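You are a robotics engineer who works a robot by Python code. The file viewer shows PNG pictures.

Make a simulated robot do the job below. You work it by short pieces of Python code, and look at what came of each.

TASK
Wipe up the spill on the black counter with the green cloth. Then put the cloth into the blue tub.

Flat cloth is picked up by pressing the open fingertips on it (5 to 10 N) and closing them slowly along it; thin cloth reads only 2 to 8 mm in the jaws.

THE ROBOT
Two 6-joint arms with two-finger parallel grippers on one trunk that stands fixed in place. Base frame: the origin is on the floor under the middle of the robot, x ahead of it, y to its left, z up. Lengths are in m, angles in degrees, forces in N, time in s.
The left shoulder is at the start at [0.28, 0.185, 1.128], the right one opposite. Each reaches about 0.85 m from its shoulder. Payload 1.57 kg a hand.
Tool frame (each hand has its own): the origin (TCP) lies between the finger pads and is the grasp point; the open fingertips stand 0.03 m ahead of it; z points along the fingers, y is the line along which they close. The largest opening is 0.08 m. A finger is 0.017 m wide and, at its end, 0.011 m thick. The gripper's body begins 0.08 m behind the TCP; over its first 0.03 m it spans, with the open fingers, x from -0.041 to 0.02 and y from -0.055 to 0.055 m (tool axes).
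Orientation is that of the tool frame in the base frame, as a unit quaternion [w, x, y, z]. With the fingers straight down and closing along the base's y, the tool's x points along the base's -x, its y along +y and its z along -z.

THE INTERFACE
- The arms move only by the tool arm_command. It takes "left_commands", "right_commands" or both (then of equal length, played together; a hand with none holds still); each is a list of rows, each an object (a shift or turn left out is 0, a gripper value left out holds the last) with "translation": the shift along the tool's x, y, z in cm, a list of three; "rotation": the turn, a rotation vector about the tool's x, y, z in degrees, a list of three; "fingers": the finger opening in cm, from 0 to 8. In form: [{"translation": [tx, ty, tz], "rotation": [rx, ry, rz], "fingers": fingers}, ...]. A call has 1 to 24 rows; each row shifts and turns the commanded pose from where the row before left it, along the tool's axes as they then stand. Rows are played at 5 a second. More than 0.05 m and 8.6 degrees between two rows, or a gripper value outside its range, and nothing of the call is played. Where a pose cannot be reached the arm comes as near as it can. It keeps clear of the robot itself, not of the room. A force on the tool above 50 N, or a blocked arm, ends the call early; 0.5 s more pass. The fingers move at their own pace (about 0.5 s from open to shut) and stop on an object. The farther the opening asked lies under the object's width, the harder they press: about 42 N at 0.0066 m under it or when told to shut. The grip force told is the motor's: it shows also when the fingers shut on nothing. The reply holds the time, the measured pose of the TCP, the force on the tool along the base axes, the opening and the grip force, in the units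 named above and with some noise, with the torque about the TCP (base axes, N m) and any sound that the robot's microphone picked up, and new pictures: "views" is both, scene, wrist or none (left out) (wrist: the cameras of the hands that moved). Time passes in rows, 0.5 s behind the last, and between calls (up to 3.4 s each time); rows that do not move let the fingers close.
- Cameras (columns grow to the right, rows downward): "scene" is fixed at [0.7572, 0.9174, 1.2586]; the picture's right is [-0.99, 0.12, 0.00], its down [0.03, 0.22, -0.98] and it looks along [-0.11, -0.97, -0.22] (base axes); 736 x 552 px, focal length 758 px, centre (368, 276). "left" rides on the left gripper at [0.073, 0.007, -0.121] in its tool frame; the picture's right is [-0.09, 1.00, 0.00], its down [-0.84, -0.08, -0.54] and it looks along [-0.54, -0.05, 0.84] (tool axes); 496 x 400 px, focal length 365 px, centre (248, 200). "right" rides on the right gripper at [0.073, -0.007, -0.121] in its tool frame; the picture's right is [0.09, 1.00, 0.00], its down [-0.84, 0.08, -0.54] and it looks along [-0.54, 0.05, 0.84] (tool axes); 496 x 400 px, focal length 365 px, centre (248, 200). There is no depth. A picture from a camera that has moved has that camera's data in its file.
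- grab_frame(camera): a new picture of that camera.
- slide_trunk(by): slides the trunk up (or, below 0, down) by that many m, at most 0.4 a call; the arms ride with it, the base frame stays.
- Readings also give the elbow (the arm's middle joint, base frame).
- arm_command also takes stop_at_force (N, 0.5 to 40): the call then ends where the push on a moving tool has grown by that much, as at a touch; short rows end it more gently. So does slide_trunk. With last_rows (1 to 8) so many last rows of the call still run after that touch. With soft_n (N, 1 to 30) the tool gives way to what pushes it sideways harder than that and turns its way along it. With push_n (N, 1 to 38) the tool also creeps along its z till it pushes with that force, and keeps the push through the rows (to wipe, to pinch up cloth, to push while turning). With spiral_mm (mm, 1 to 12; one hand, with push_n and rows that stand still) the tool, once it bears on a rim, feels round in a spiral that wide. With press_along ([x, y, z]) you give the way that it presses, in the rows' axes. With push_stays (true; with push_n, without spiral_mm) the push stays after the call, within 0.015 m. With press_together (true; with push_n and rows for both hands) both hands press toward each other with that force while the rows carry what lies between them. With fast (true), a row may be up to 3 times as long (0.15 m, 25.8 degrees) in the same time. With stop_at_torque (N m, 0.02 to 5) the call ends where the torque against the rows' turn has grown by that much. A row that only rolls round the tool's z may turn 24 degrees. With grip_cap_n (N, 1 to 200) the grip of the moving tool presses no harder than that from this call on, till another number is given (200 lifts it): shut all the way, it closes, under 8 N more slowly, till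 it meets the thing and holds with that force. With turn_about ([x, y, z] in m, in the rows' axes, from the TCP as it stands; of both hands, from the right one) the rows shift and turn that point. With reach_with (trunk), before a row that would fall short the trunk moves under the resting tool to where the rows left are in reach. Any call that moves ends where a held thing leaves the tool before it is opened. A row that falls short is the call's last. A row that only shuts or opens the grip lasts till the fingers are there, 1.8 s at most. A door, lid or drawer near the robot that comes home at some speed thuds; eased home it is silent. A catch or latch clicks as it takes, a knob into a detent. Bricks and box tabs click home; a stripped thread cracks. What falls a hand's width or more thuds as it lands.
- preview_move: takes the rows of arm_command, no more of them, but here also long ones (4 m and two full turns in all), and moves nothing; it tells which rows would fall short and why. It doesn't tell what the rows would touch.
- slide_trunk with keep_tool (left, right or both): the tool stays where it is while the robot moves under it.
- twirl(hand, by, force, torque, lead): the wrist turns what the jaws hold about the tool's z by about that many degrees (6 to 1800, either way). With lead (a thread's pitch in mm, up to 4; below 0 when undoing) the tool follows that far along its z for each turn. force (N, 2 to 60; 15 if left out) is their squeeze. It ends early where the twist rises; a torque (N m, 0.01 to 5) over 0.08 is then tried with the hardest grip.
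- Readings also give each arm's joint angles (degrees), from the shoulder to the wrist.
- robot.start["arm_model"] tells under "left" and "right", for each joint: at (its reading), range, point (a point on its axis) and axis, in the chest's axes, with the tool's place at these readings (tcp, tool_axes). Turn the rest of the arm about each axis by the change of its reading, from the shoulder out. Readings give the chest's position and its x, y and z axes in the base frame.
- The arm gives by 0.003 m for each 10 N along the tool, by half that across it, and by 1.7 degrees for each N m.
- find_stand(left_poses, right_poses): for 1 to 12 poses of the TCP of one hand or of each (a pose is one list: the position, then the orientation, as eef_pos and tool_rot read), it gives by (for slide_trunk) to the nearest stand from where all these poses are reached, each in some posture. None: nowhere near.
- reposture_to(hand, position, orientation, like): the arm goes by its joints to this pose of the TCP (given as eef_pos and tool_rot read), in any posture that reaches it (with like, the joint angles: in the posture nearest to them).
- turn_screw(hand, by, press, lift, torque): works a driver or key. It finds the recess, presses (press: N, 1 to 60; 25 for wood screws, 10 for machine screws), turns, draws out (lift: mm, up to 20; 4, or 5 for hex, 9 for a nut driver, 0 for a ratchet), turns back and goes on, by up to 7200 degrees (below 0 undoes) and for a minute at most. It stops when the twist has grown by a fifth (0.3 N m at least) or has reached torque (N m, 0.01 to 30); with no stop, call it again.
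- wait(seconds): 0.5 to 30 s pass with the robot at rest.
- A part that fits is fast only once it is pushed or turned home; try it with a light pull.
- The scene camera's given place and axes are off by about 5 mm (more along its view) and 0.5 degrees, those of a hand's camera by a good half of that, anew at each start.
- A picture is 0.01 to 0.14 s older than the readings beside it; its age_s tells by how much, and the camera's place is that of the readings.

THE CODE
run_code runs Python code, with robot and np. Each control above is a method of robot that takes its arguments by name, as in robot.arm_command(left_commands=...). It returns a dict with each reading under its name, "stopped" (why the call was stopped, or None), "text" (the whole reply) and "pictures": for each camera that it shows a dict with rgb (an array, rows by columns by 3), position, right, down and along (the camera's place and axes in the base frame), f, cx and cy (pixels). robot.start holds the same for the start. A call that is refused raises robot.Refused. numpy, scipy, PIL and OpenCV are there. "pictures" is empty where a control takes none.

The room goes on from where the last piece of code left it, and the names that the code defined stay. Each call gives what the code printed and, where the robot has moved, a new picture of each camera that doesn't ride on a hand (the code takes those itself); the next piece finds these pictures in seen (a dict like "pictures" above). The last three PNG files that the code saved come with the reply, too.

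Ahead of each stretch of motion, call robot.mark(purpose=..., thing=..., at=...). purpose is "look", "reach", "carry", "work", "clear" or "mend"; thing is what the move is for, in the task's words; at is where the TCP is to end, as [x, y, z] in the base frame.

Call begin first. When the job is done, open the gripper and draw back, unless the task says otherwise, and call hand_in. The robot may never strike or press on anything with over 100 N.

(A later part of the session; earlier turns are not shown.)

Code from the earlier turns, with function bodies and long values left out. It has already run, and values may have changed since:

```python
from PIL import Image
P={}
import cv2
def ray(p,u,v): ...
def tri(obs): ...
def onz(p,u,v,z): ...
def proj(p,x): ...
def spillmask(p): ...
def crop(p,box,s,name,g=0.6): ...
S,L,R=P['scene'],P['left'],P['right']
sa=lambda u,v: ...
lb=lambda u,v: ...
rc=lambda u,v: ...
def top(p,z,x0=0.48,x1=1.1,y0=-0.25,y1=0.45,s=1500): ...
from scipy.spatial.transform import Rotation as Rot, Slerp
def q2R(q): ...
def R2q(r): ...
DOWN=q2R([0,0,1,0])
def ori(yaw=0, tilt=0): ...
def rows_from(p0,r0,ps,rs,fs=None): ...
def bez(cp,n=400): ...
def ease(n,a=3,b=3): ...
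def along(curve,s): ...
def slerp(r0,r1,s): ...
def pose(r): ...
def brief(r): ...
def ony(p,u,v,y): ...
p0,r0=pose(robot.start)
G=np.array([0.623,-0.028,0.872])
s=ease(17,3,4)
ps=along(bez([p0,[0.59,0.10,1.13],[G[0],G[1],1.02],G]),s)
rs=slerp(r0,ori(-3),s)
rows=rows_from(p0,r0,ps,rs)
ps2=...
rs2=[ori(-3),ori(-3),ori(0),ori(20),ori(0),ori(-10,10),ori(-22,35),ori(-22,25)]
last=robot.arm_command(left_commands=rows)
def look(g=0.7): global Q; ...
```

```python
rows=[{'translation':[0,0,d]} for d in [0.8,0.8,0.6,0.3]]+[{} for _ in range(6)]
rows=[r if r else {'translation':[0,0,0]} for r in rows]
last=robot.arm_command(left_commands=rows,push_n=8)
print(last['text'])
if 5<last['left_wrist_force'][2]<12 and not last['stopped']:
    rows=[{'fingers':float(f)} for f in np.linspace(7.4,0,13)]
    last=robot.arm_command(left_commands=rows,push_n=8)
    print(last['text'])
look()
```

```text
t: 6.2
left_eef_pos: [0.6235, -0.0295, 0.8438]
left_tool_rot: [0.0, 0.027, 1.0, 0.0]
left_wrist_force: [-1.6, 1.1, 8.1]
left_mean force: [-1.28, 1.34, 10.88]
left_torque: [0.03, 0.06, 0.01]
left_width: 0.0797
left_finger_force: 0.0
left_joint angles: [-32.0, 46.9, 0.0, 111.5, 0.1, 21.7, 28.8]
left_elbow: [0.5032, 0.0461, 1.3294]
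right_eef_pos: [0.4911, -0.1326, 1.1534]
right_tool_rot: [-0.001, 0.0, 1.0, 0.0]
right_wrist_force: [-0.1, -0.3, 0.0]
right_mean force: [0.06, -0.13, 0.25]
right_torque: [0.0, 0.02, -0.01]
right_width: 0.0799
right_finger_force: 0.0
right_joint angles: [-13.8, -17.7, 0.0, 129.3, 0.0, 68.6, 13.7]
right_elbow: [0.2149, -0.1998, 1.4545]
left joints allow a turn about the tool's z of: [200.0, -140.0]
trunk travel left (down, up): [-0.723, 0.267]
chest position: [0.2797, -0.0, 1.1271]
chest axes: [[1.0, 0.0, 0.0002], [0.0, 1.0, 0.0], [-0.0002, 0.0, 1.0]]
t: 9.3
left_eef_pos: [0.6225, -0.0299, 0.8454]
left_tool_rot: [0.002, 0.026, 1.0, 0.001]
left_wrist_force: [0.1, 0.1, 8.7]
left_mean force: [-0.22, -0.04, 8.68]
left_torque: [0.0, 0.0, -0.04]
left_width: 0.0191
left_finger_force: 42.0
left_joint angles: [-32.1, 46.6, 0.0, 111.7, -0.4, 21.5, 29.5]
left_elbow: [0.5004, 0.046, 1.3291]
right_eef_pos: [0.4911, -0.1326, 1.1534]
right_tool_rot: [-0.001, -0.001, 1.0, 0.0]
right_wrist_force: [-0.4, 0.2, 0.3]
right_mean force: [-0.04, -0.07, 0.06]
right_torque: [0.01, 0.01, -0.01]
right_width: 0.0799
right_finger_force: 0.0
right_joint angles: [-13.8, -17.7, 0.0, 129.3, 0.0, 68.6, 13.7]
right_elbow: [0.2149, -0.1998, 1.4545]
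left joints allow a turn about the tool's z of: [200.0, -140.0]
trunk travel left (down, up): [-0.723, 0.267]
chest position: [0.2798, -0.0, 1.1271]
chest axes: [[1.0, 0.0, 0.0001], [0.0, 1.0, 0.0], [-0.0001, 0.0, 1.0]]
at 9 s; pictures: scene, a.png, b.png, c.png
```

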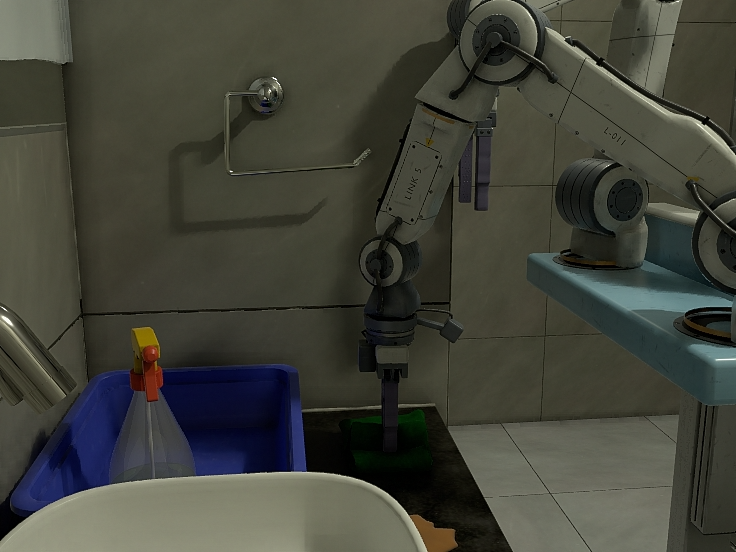

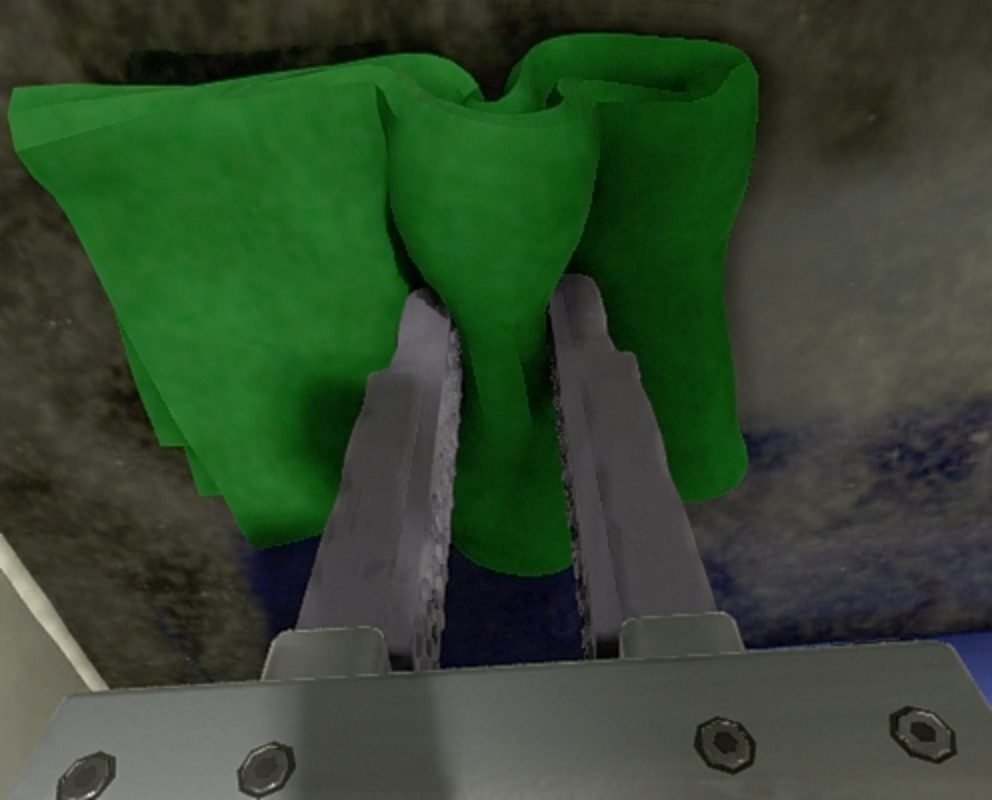

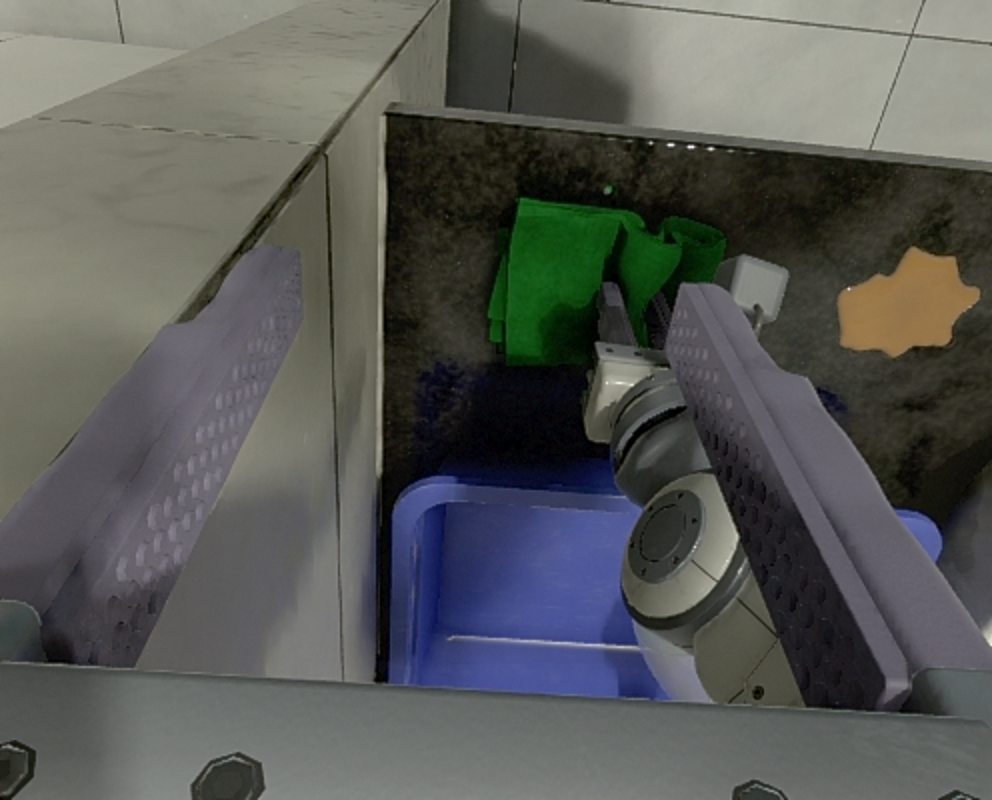

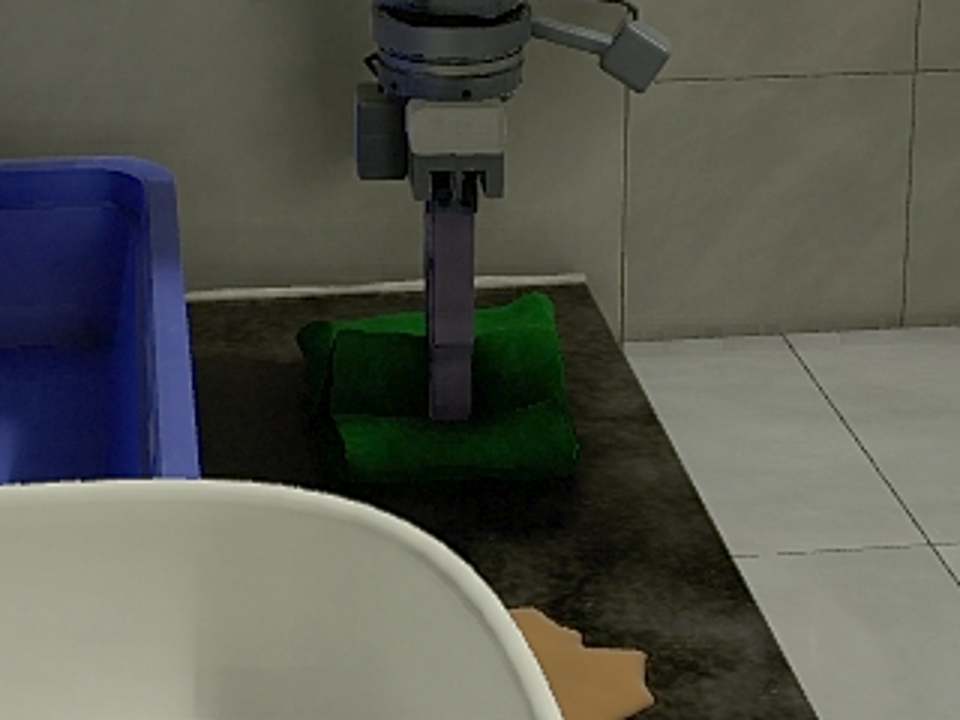

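```python
p0,r0=pose(last);z=p0[2]
def spline(pts,n=600):
    from scipy.interpolate import PchipInterpolator
    pts=np.array(pts,float);d=np.r_[0,np.cumsum(np.linalg.norm(np.diff(pts,axis=0),axis=1))]
    return PchipInterpolator(d,pts)(np.linspace(0,d[-1],n))
pts=[p0,[0.607,0.06,z],[0.599,0.13,z],[0.599,0.212,z],[0.613,0.232,z],[0.633,0.208,z],[0.635,0.13,z],[0.627,0.04,z]]
v=np.array([.4,.9,1.25,1.3,1.2,1.1,1,1,1,1,1,.9,.8,.7,.7,.8,1,1,1,1,1.1,1.1,.9,.4]);s=np.cumsum(v)/v.sum()
ps=along(spline(pts),s);rs=slerp(r0,ori(-3),s)
rows=rows_from(p0,r0,ps,rs)
print([round(np.linalg.norm(r['translation']),1) for r in rows])
robot.mark(purpose='work',thing='spill on the black counter',at=ps[-1].tolist())
last=robot.arm_command(left_commands=rows,push_n=8)
brief(last);look()
```

```text
[np.float64(0.8), np.float64(1.9), np.float64(2.6), np.float64(2.7), np.float64(2.5), np.float64(2.3), np.float64(2.1), np.float64(2.1), np.float64(2.1), np.float64(2.1), np.float64(2.1), np.float64(1.9), np.float64(1.6), np.float64(1.4), np.float64(1.5), np.float64(1.7), np.float64(2.1), np.float64(2.1), np.float64(2.1), np.float64(2.1), np.float64(2.3), np.float64(2.3), np.float64(1.9), np.float64(0.8)]
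t 14.7
stopped None
left_eef_pos [0.6273, 0.0414, 0.8459]
left_tool_rot [-0.001, 0.027, 1.0, 0.001]
left_wrist_force [0.6, 3.9, 7.4]
left_torque [0.11, 0.0, -0.07]
left_width 0.0186
left_finger_force 41.9
left_joint angles [-22.4, 44.4, 0.0, 118.3, -0.2, 17.5, 19.4]
left_elbow [0.5167, 0.086, 1.3387]
chest position [0.2798, 0.0001, 1.1272]
at 15 s; pictures: scene, a.png, b.png, c.png
```

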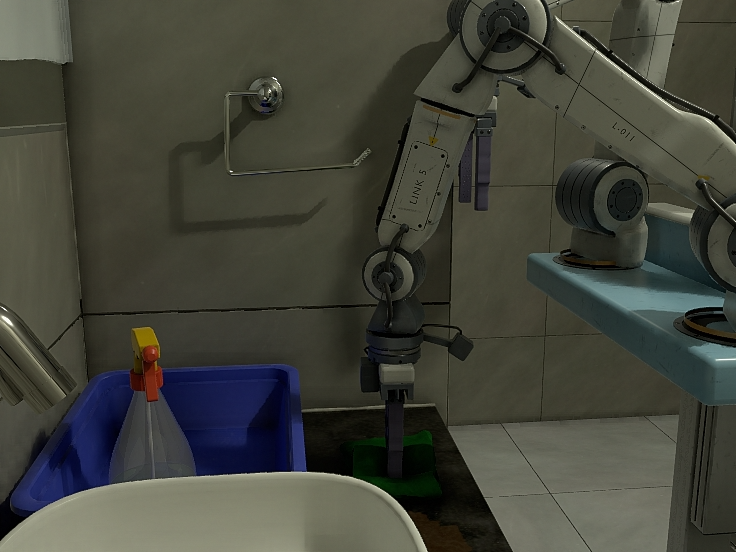

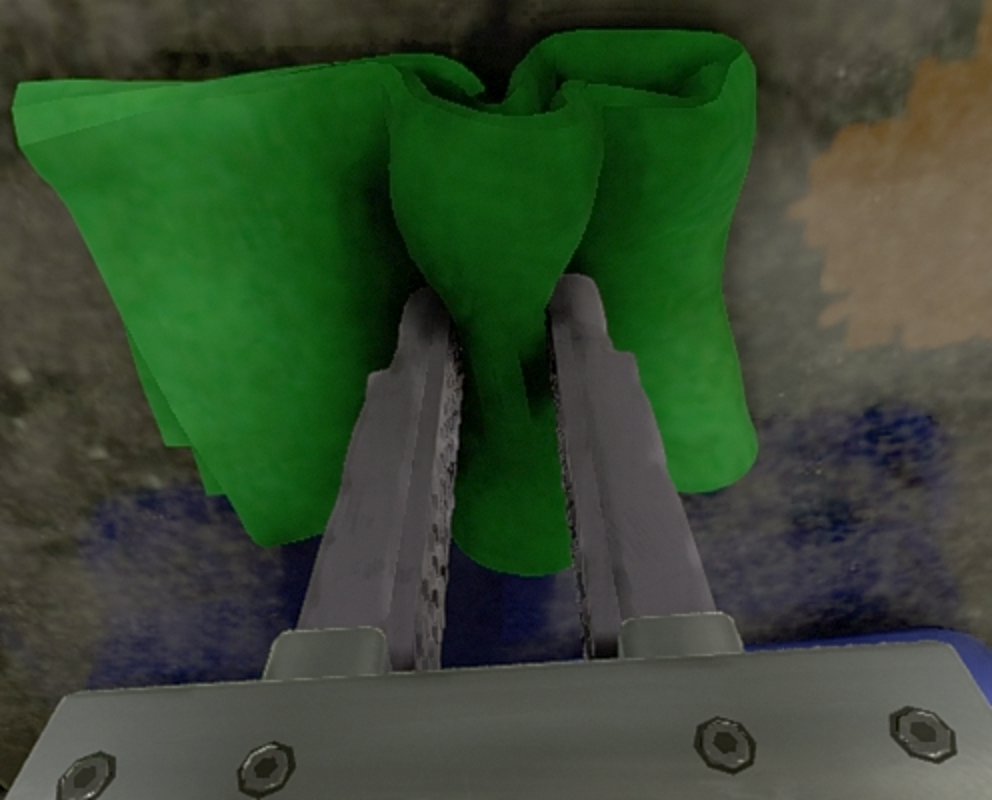

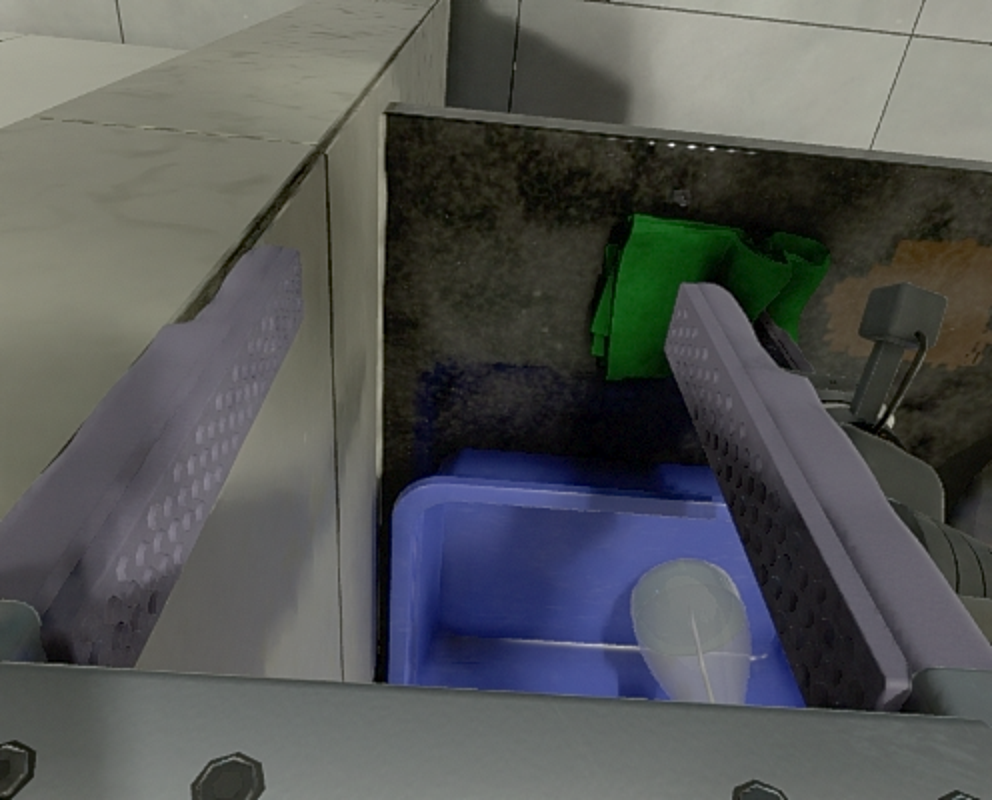

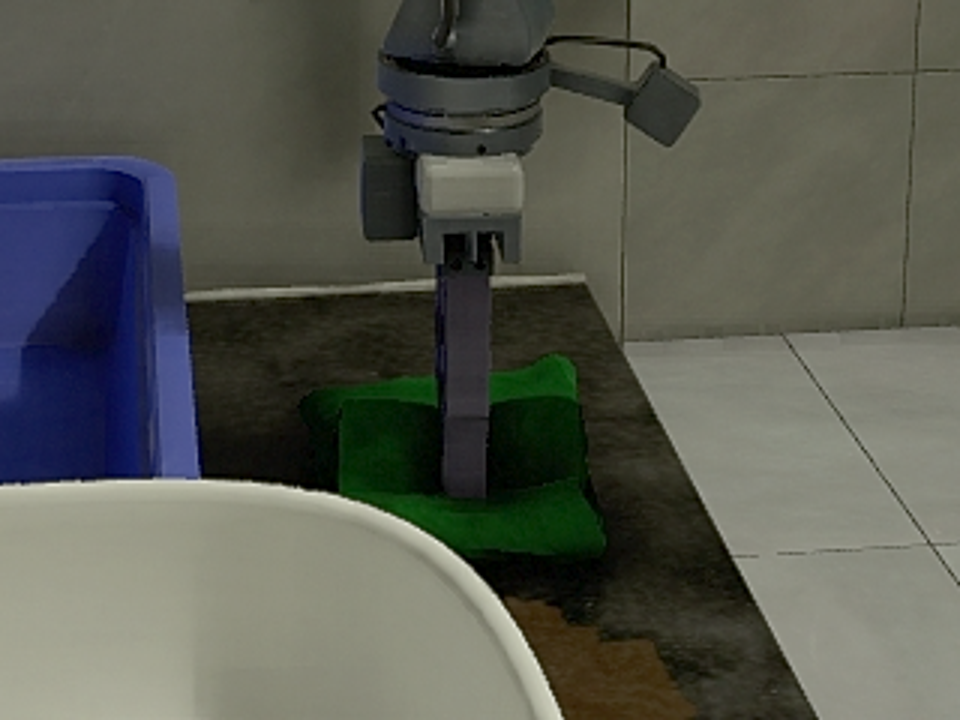

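```python
def tops(Q,name='a.png'):
    ims=[top(Q[c],0.797,x0=0.5,x1=0.75,y0=-0.05,y1=0.45,s=1800) for c in ['scene','left','right']]
    Image.fromarray(np.vstack(ims)).save(name)
tops(Q)
H=[Q]
```

```text
at 15 s; pictures: a.png
```

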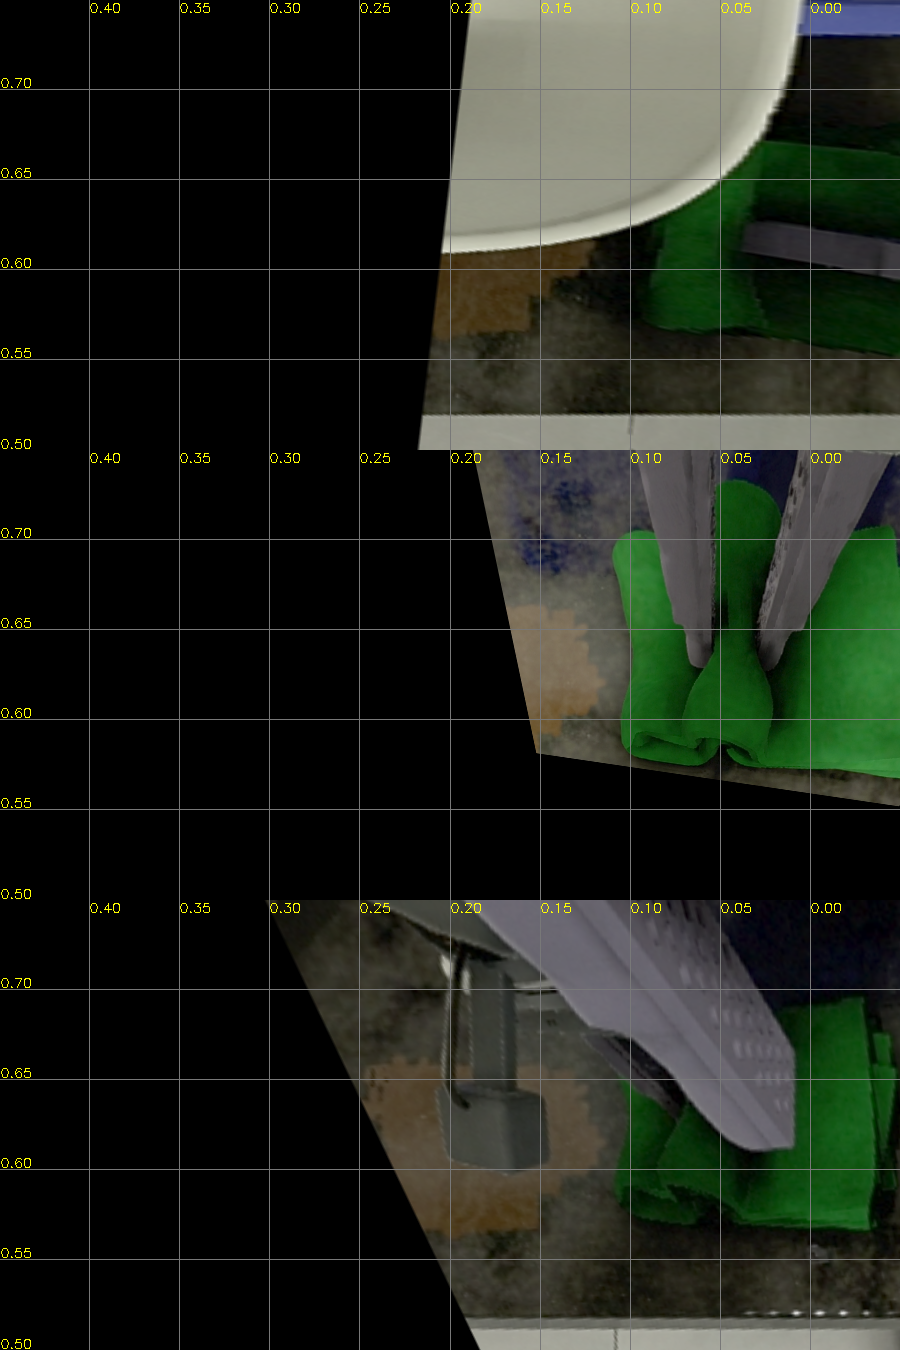

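```python
p0,r0=pose(last);z=p0[2]
pts=[p0,[0.603,0.10,z],[0.592,0.16,z],[0.592,0.25,z],[0.607,0.268,z],[0.632,0.235,z],[0.638,0.19,z],[0.636,0.12,z],[0.625,0.045,z]]
v=np.array([.4,.9,1.1,1.1,1,1,1,1,1,1,.9,.8,.7,.8,.9,1,1,1,1,1,1.1,1.1,.9,.4]);s=np.cumsum(v)/v.sum()
ps=along(spline(pts),s);rs=slerp(r0,ori(-3),s)
rows=rows_from(p0,r0,ps,rs)
robot.mark(purpose='work',thing='spill on the black counter',at=ps[-1].tolist())
last=robot.arm_command(left_commands=rows,push_n=9)
brief(last);look();tops(Q,'c.png');H.append(Q)
```

```text
t 20.0
stopped None
left_eef_pos [0.6258, 0.0461, 0.846]
left_tool_rot [0.0, 0.027, 1.0, 0.001]
left_wrist_force [0.8, 4.0, 8.7]
left_torque [0.15, 0.02, -0.06]
left_width 0.0186
left_finger_force 41.9
left_joint angles [-22.1, 44.1, 0.0, 119.1, -0.2, 16.9, 19.2]
left_elbow [0.5163, 0.0883, 1.3401]
chest position [0.2798, 0.0001, 1.1272]
at 20 s; pictures: scene, a.png, b.png, c.png
```

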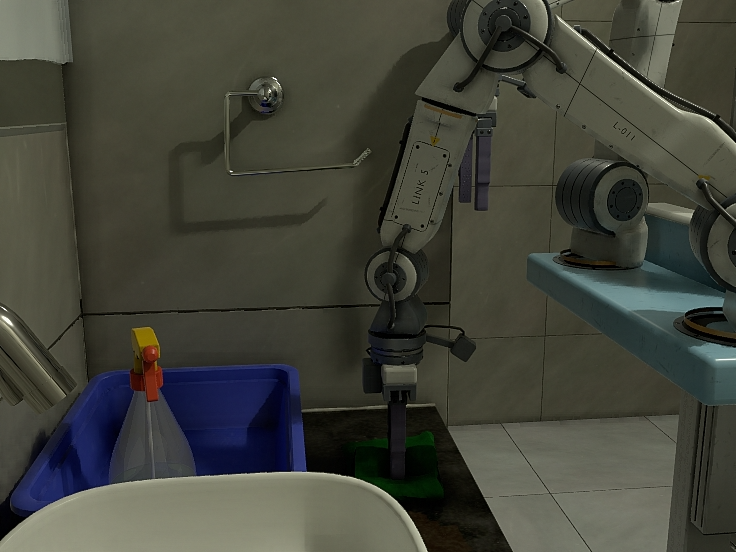

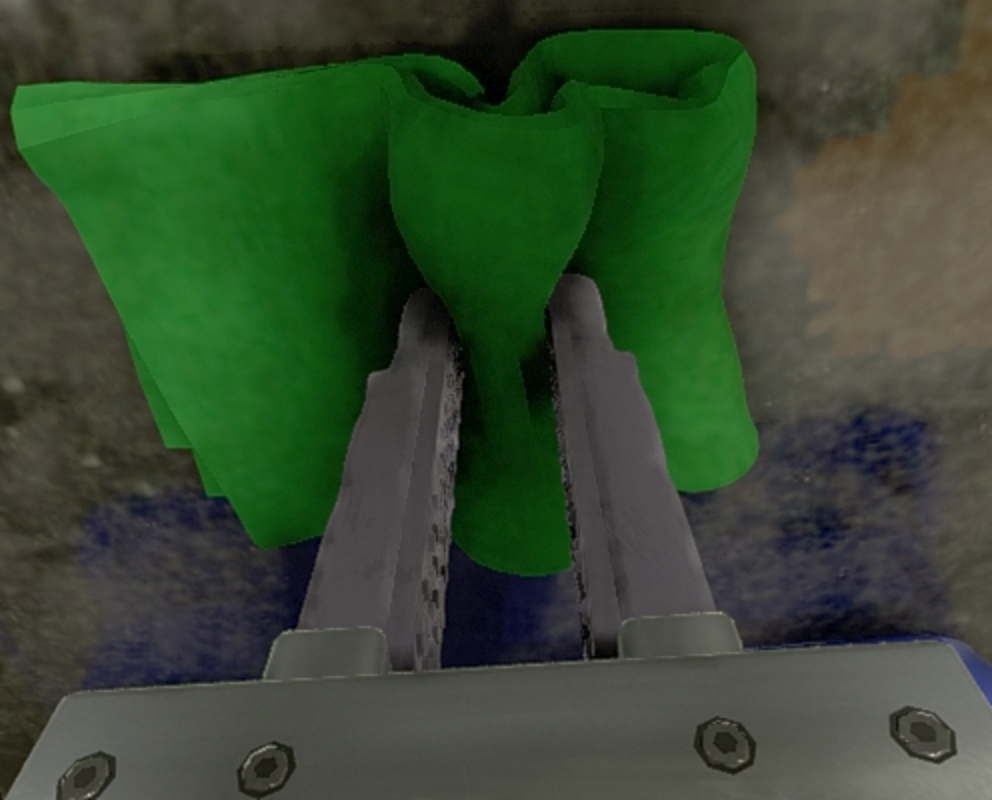

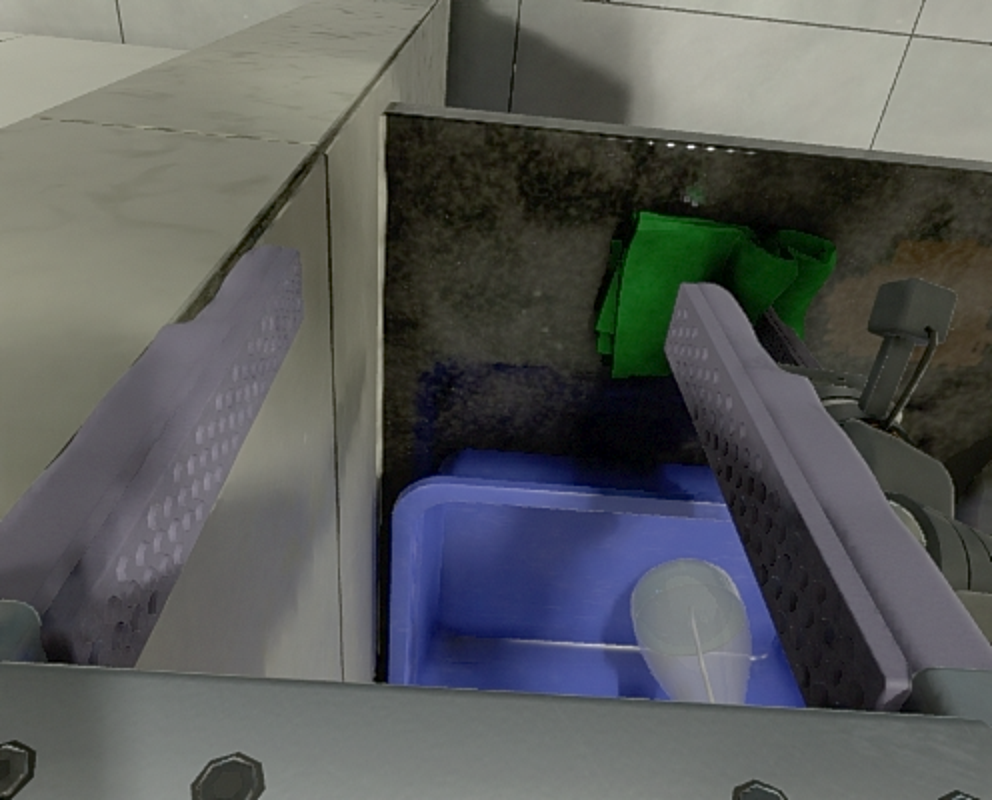

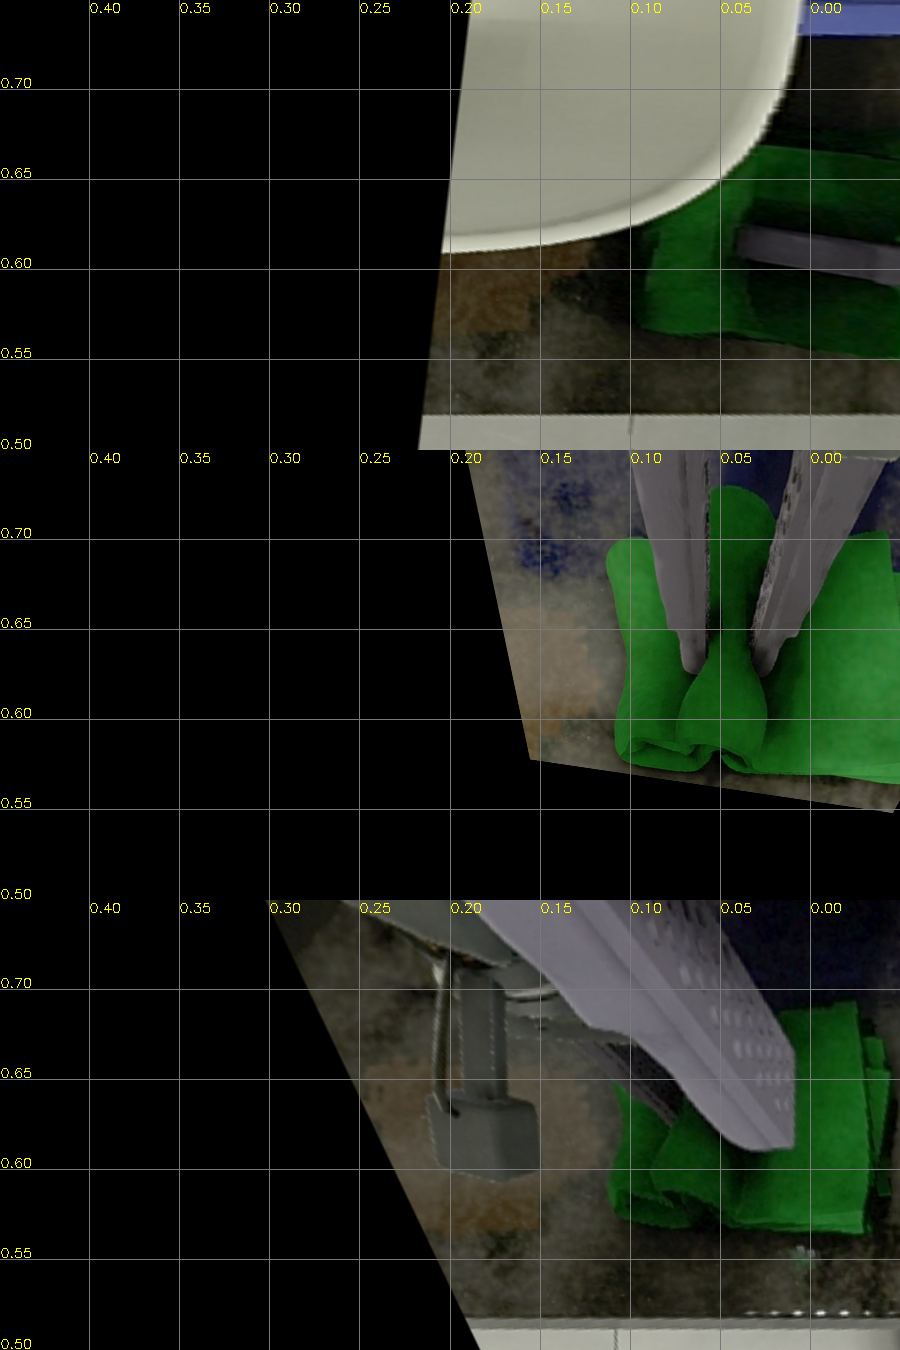

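```python
def tint(p,xr,yr):
    X,Y=np.meshgrid(np.linspace(*xr,25),np.linspace(*yr,25))
    uv=np.array([proj(p,[x,y,0.797]) for x,y in zip(X.ravel(),Y.ravel())]).round().astype(int)
    h,w=p['rgb'].shape[:2];ok=(uv[:,0]>=0)&(uv[:,0]<w)&(uv[:,1]>=0)&(uv[:,1]<h)
    return p['rgb'][uv[ok,1],uv[ok,0]].mean(0).round(1) if ok.any() else None
def report():
    for q in [P]+H:
        print('scene',tint(q['scene'],(0.575,0.603),(0.165,0.195)),'ref',tint(q['scene'],(0.528,0.55),(0.12,0.2)),'| right',tint(q['right'],(0.572,0.588),(0.165,0.195)),'| left',tint(q['left'],(0.61,0.645),(0.135,0.15)))
p0,r0=pose(last);z=p0[2]
# three long strokes in the first call, the last stroke in the second
def strokes(p0,legs):
    out=[];a=np.array(p0[:2])
    for (xm,b,n) in legs:
        b=np.array(b)
        for i in range(1,n+1):
            t=i/n;u=0.5*(1-np.cos(np.pi*t))*0.6+0.4*t
            x0=a[0]+(b[0]-a[0])*u
            out.append([x0+(xm-x0)*np.sin(np.pi*t)**0.7 if i<n else b[0],a[1]+(b[1]-a[1])*u,p0[2]])
        a=b
    return np.array(out)
ps=strokes(p0,[(0.596,(0.607,0.262),12),(0.634,(0.618,0.105),12),(0.595,(0.607,0.262),11),(0.63,(0.62,0.045),13)])
rs=slerp(r0,ori(-3),np.linspace(0,1,len(ps)))
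rows=rows_from(p0,r0,ps,rs)
robot.mark(purpose='work',thing='spill on the black counter',at=ps[-1].tolist())
last=robot.arm_command(left_commands=rows[:24],push_n=9)
if not last['stopped']:
    last=robot.arm_command(left_commands=rows[24:],push_n=9)
brief(last);look();tops(Q,'c.png');H.append(Q);report()
```

```text
t 30.8
stopped None
left_eef_pos [0.6191, 0.0446, 0.8454]
left_tool_rot [0.001, 0.028, 1.0, 0.0]
left_wrist_force [0.7, 4.6, 9.4]
left_torque [0.15, -0.04, -0.08]
left_width 0.0185
left_finger_force 42.0
left_joint angles [-22.5, 43.8, 0.0, 120.3, -0.2, 16.0, 19.5]
left_elbow [0.5154, 0.086, 1.34]
chest position [0.2798, 0.0001, 1.1272]
scene [107.7  75.3  36.6] ref [26.2 25.4 17. ] | right [90.1 63.6 31.2] | left [116.1  76.3  29.1]
scene [35.8 24.3  7.8] ref [23.9 23.  15.2] | right [42.1 30.  13.3] | left [83.9 69.2 48.4]
scene [27.8 20.   7.6] ref [23.9 23.1 15.1] | right [36.6 28.5 15.2] | left [72.8 64.2 48.2]
scene [17.2 14.9  7.2] ref [23.9 23.  15.1] | right [26.7 24.9 16.5] | left [61.2 59.9 48.5]
at 31 s; pictures: scene, a.png, b.png, c.png
```

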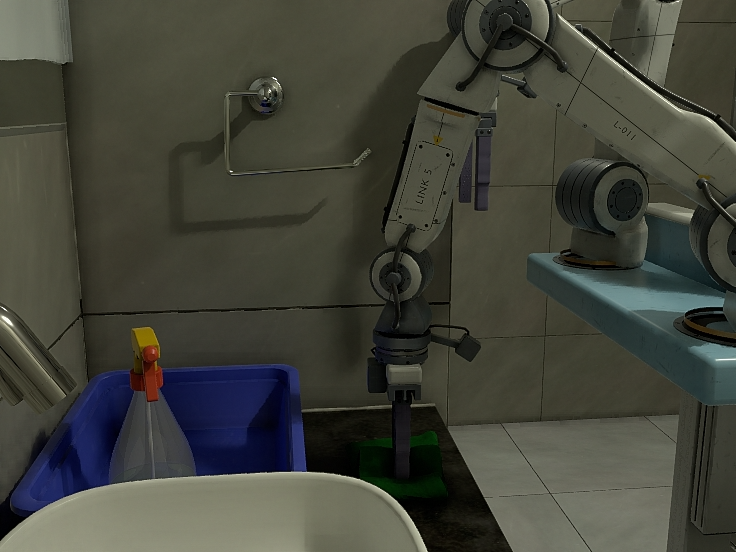

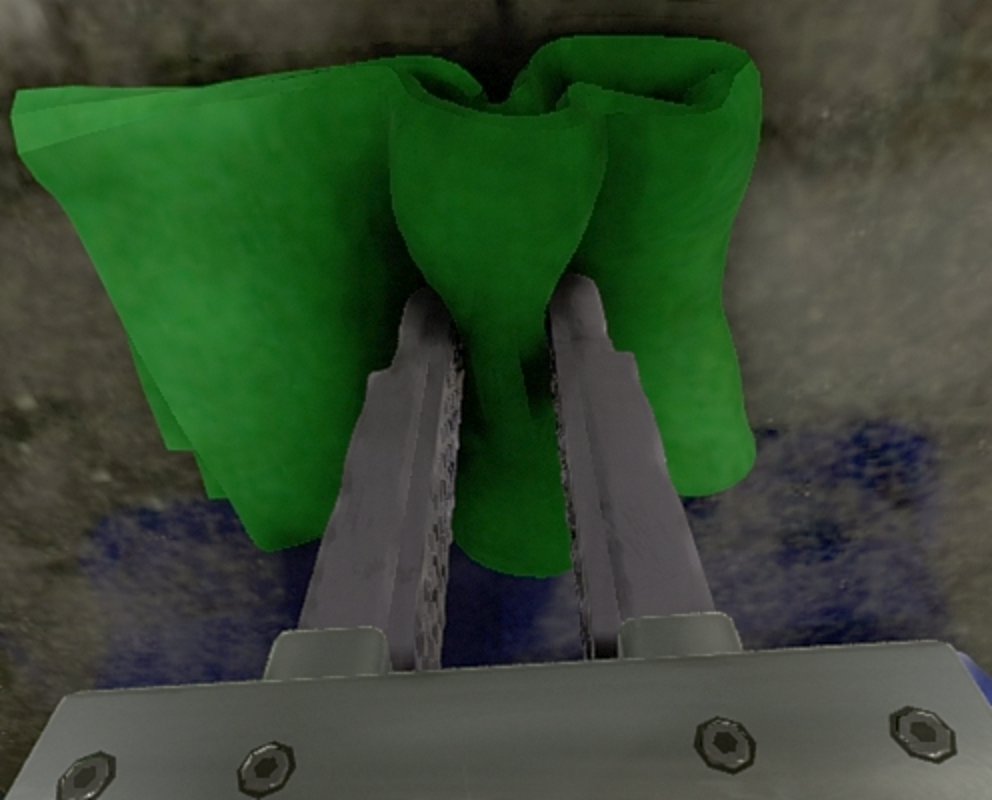

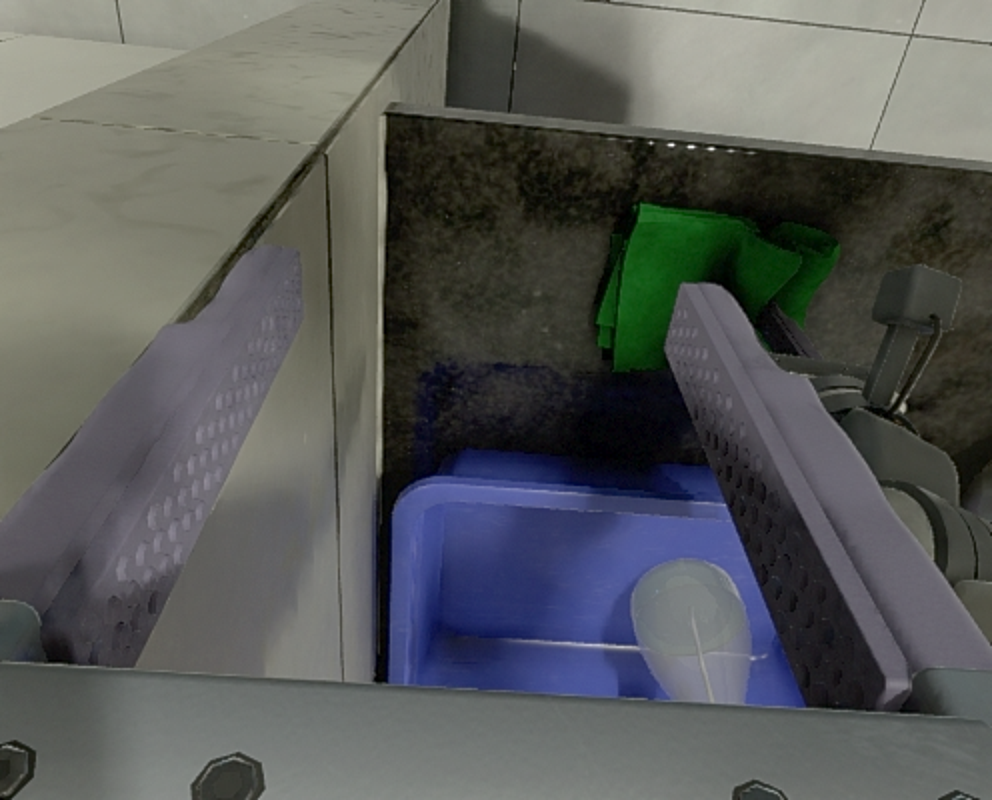

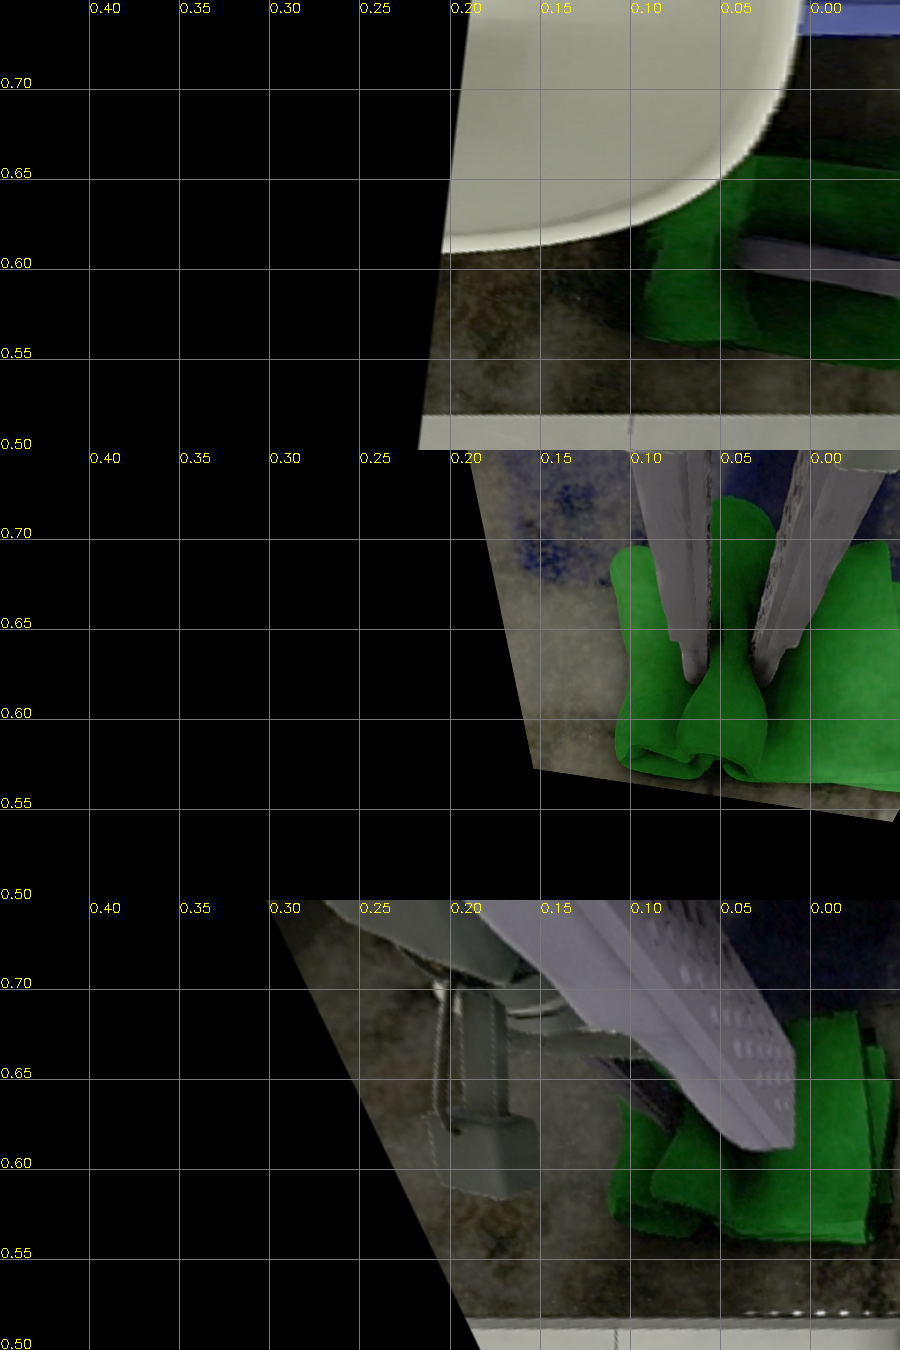

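```python
def avg(c,n=8):
    fr=[robot.grab_frame(camera=c)['pictures'][c] for _ in range(n)]
    p=dict(fr[-1]);p['f32']=np.mean([f['rgb'].astype(np.float32) for f in fr],0);p['rgb']=p['f32'].round().astype(np.uint8);return p
def redmap(p,sig=1.5):
    a=cv2.GaussianBlur(p.get('f32',p['rgb'].astype(np.float32)),(0,0),sig)
    d=a[...,0]-a[...,1]
    m=cv2.applyColorMap(np.clip((d+1)*32,0,255).astype(np.uint8),cv2.COLORMAP_INFERNO)[...,::-1]
    q=dict(p);q['rgb']=(255*(m/255.)**(1/0.65)).astype(np.uint8);return q
A={c:avg(c,4) for c in ['scene','left','right']}
tops({c:redmap(A[c]) for c in A},'a.png')
tops({c:redmap(P[c]) for c in P},'b.png')
```

```text
at 31 s; pictures: a.png, b.png
```

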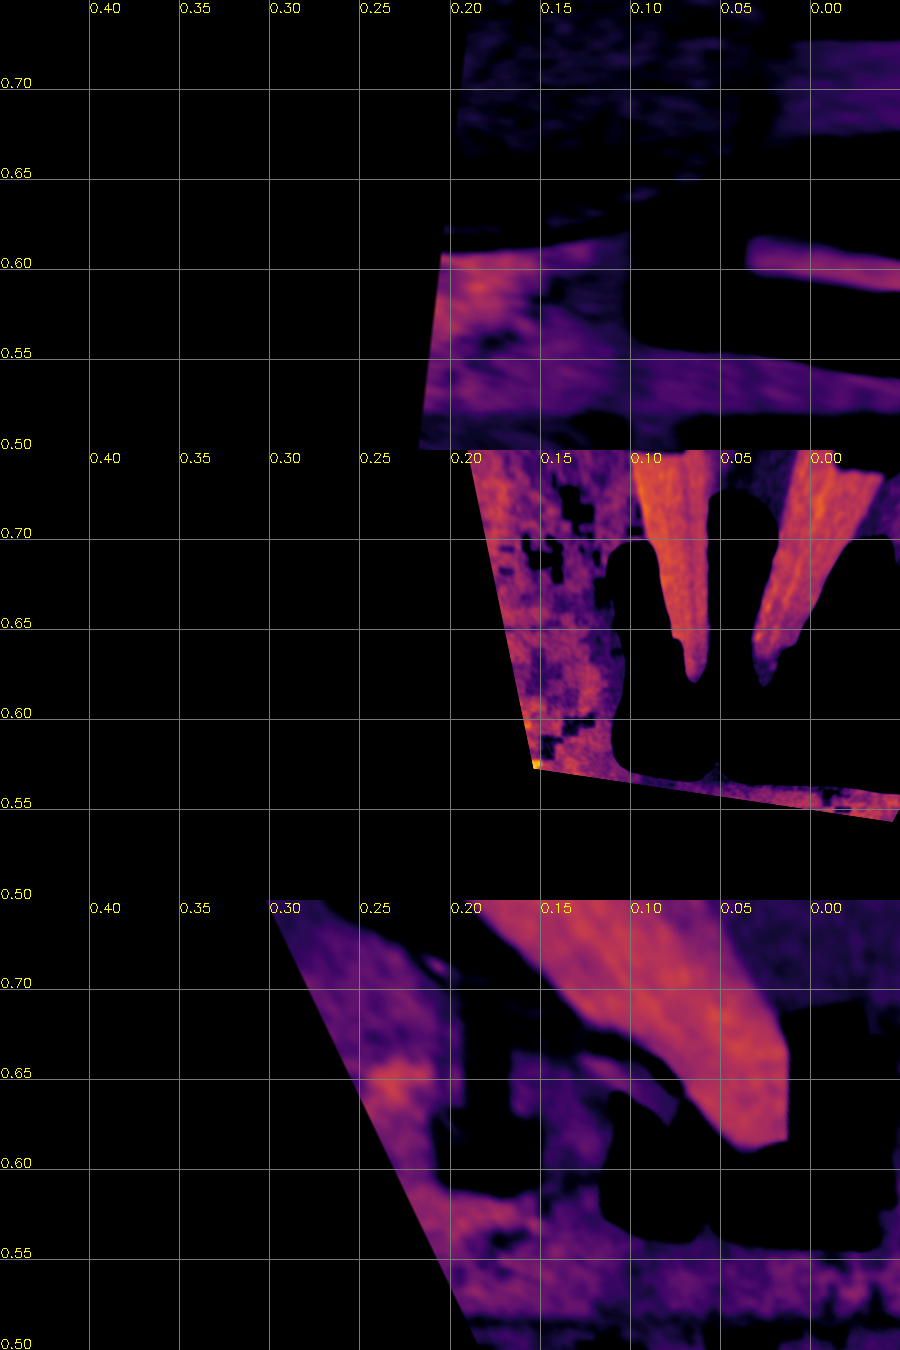

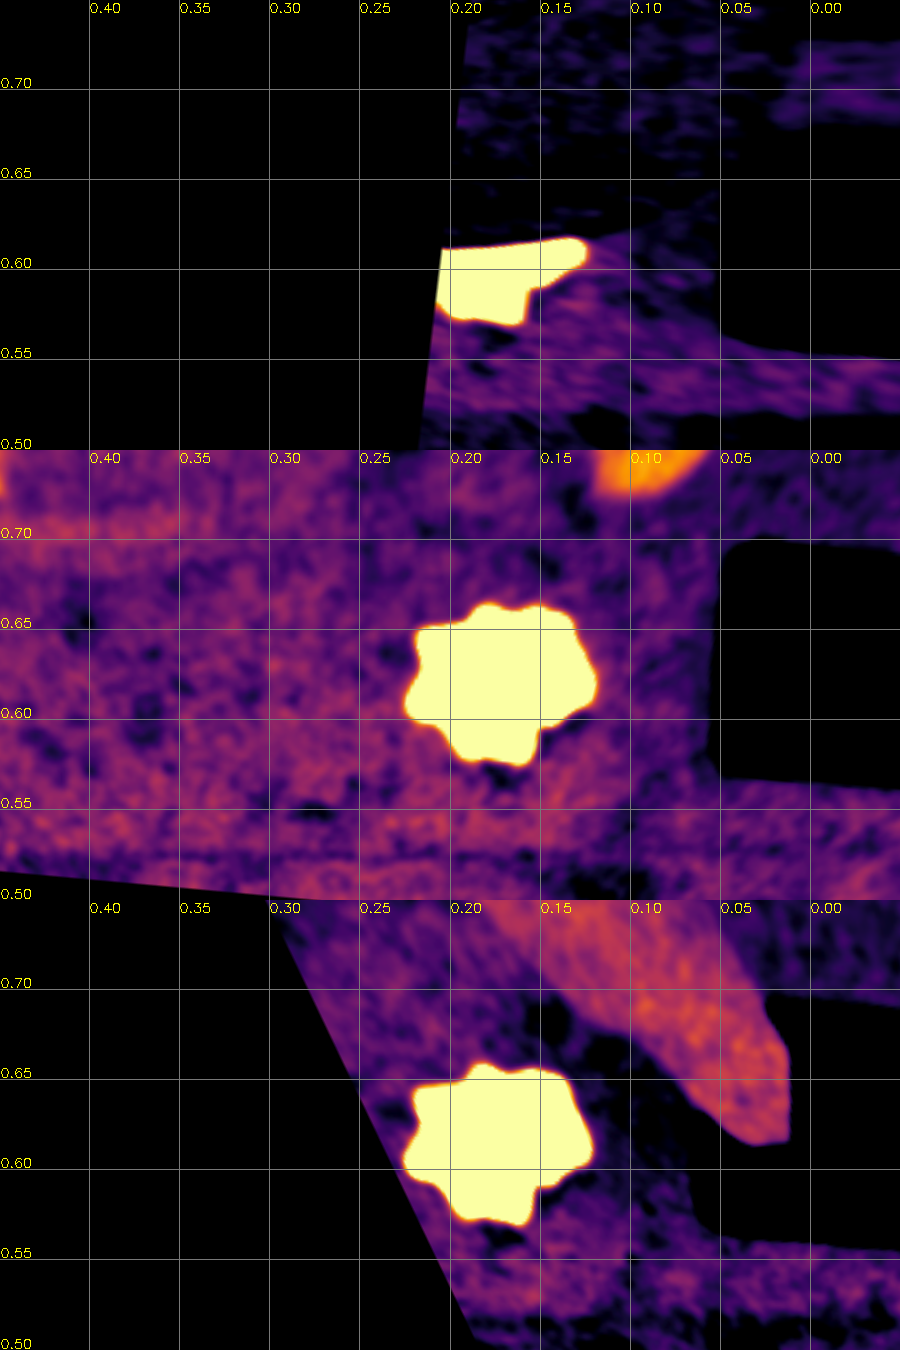

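```python
p0,r0=pose(last);z=p0[2]
pts=[p0,[0.633,0.11,z],[0.637,0.19,z],[0.633,0.238,z],[0.609,0.268,z],[0.594,0.245,z],[0.593,0.17,z],[0.603,0.115,z]]
v=np.array([.5,1.1,1.4,1.4,1.3,1.2,1.1,1,.9,.8,.8,.8,.8,.8,.8,.9,1,1,1,1,1,1,.8,.4]);s=np.cumsum(v)/v.sum()
ps1=along(spline(pts),s)
ps2=along(spline([ps1[-1],[0.612,0.16,z],[0.62,0.22,z],[0.606,0.272,z]]),ease(12,2,2))
ps=np.vstack([ps1,ps2]);rs=slerp(r0,ori(-3),np.linspace(0,1,len(ps)))
rows=rows_from(p0,r0,ps,rs)
robot.mark(purpose='work',thing='spill on the black counter',at=ps[-1].tolist())
last=robot.arm_command(left_commands=rows[:24],push_n=9)
if not last['stopped']:
    last=robot.arm_command(left_commands=rows[24:],push_n=9)
brief(last);look();H.append(Q);report()
A={c:avg(c,3) for c in ['scene','left','right']}
tops({c:redmap(A[c]) for c in A},'c.png')
```

```text
t 39.1
stopped None
left_eef_pos [0.6046, 0.2702, 0.8465]
left_tool_rot [0.002, 0.025, 1.0, -0.003]
left_wrist_force [1.3, -3.4, 8.9]
left_torque [-0.13, -0.05, -0.1]
left_width 0.0185
left_finger_force 41.4
left_joint angles [15.0, 41.8, 0.0, 127.2, 2.6, 11.0, -20.5]
left_elbow [0.5195, 0.2488, 1.3498]
chest position [0.2798, -0.0002, 1.1272]
scene [107.7  75.3  36.6] ref [26.2 25.4 17. ] | right [90.1 63.6 31.2] | left [116.1  76.3  29.1]
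scene [35.8 24.3  7.8] ref [23.9 23.  15.2] | right [42.1 30.  13.3] | left [83.9 69.2 48.4]
scene [27.8 20.   7.6] ref [23.9 23.1 15.1] | right [36.6 28.5 15.2] | left [72.8 64.2 48.2]
scene [17.2 14.9  7.2] ref [23.9 23.  15.1] | right [26.7 24.9 16.5] | left [61.2 59.9 48.5]
scene [14.9 33.5 15.2] ref [10.  37.   8.4] | right [3.6 9.2 2.5] | left [9.5 9.3 4.7]
at 39 s; pictures: scene, a.png, b.png, c.png
```

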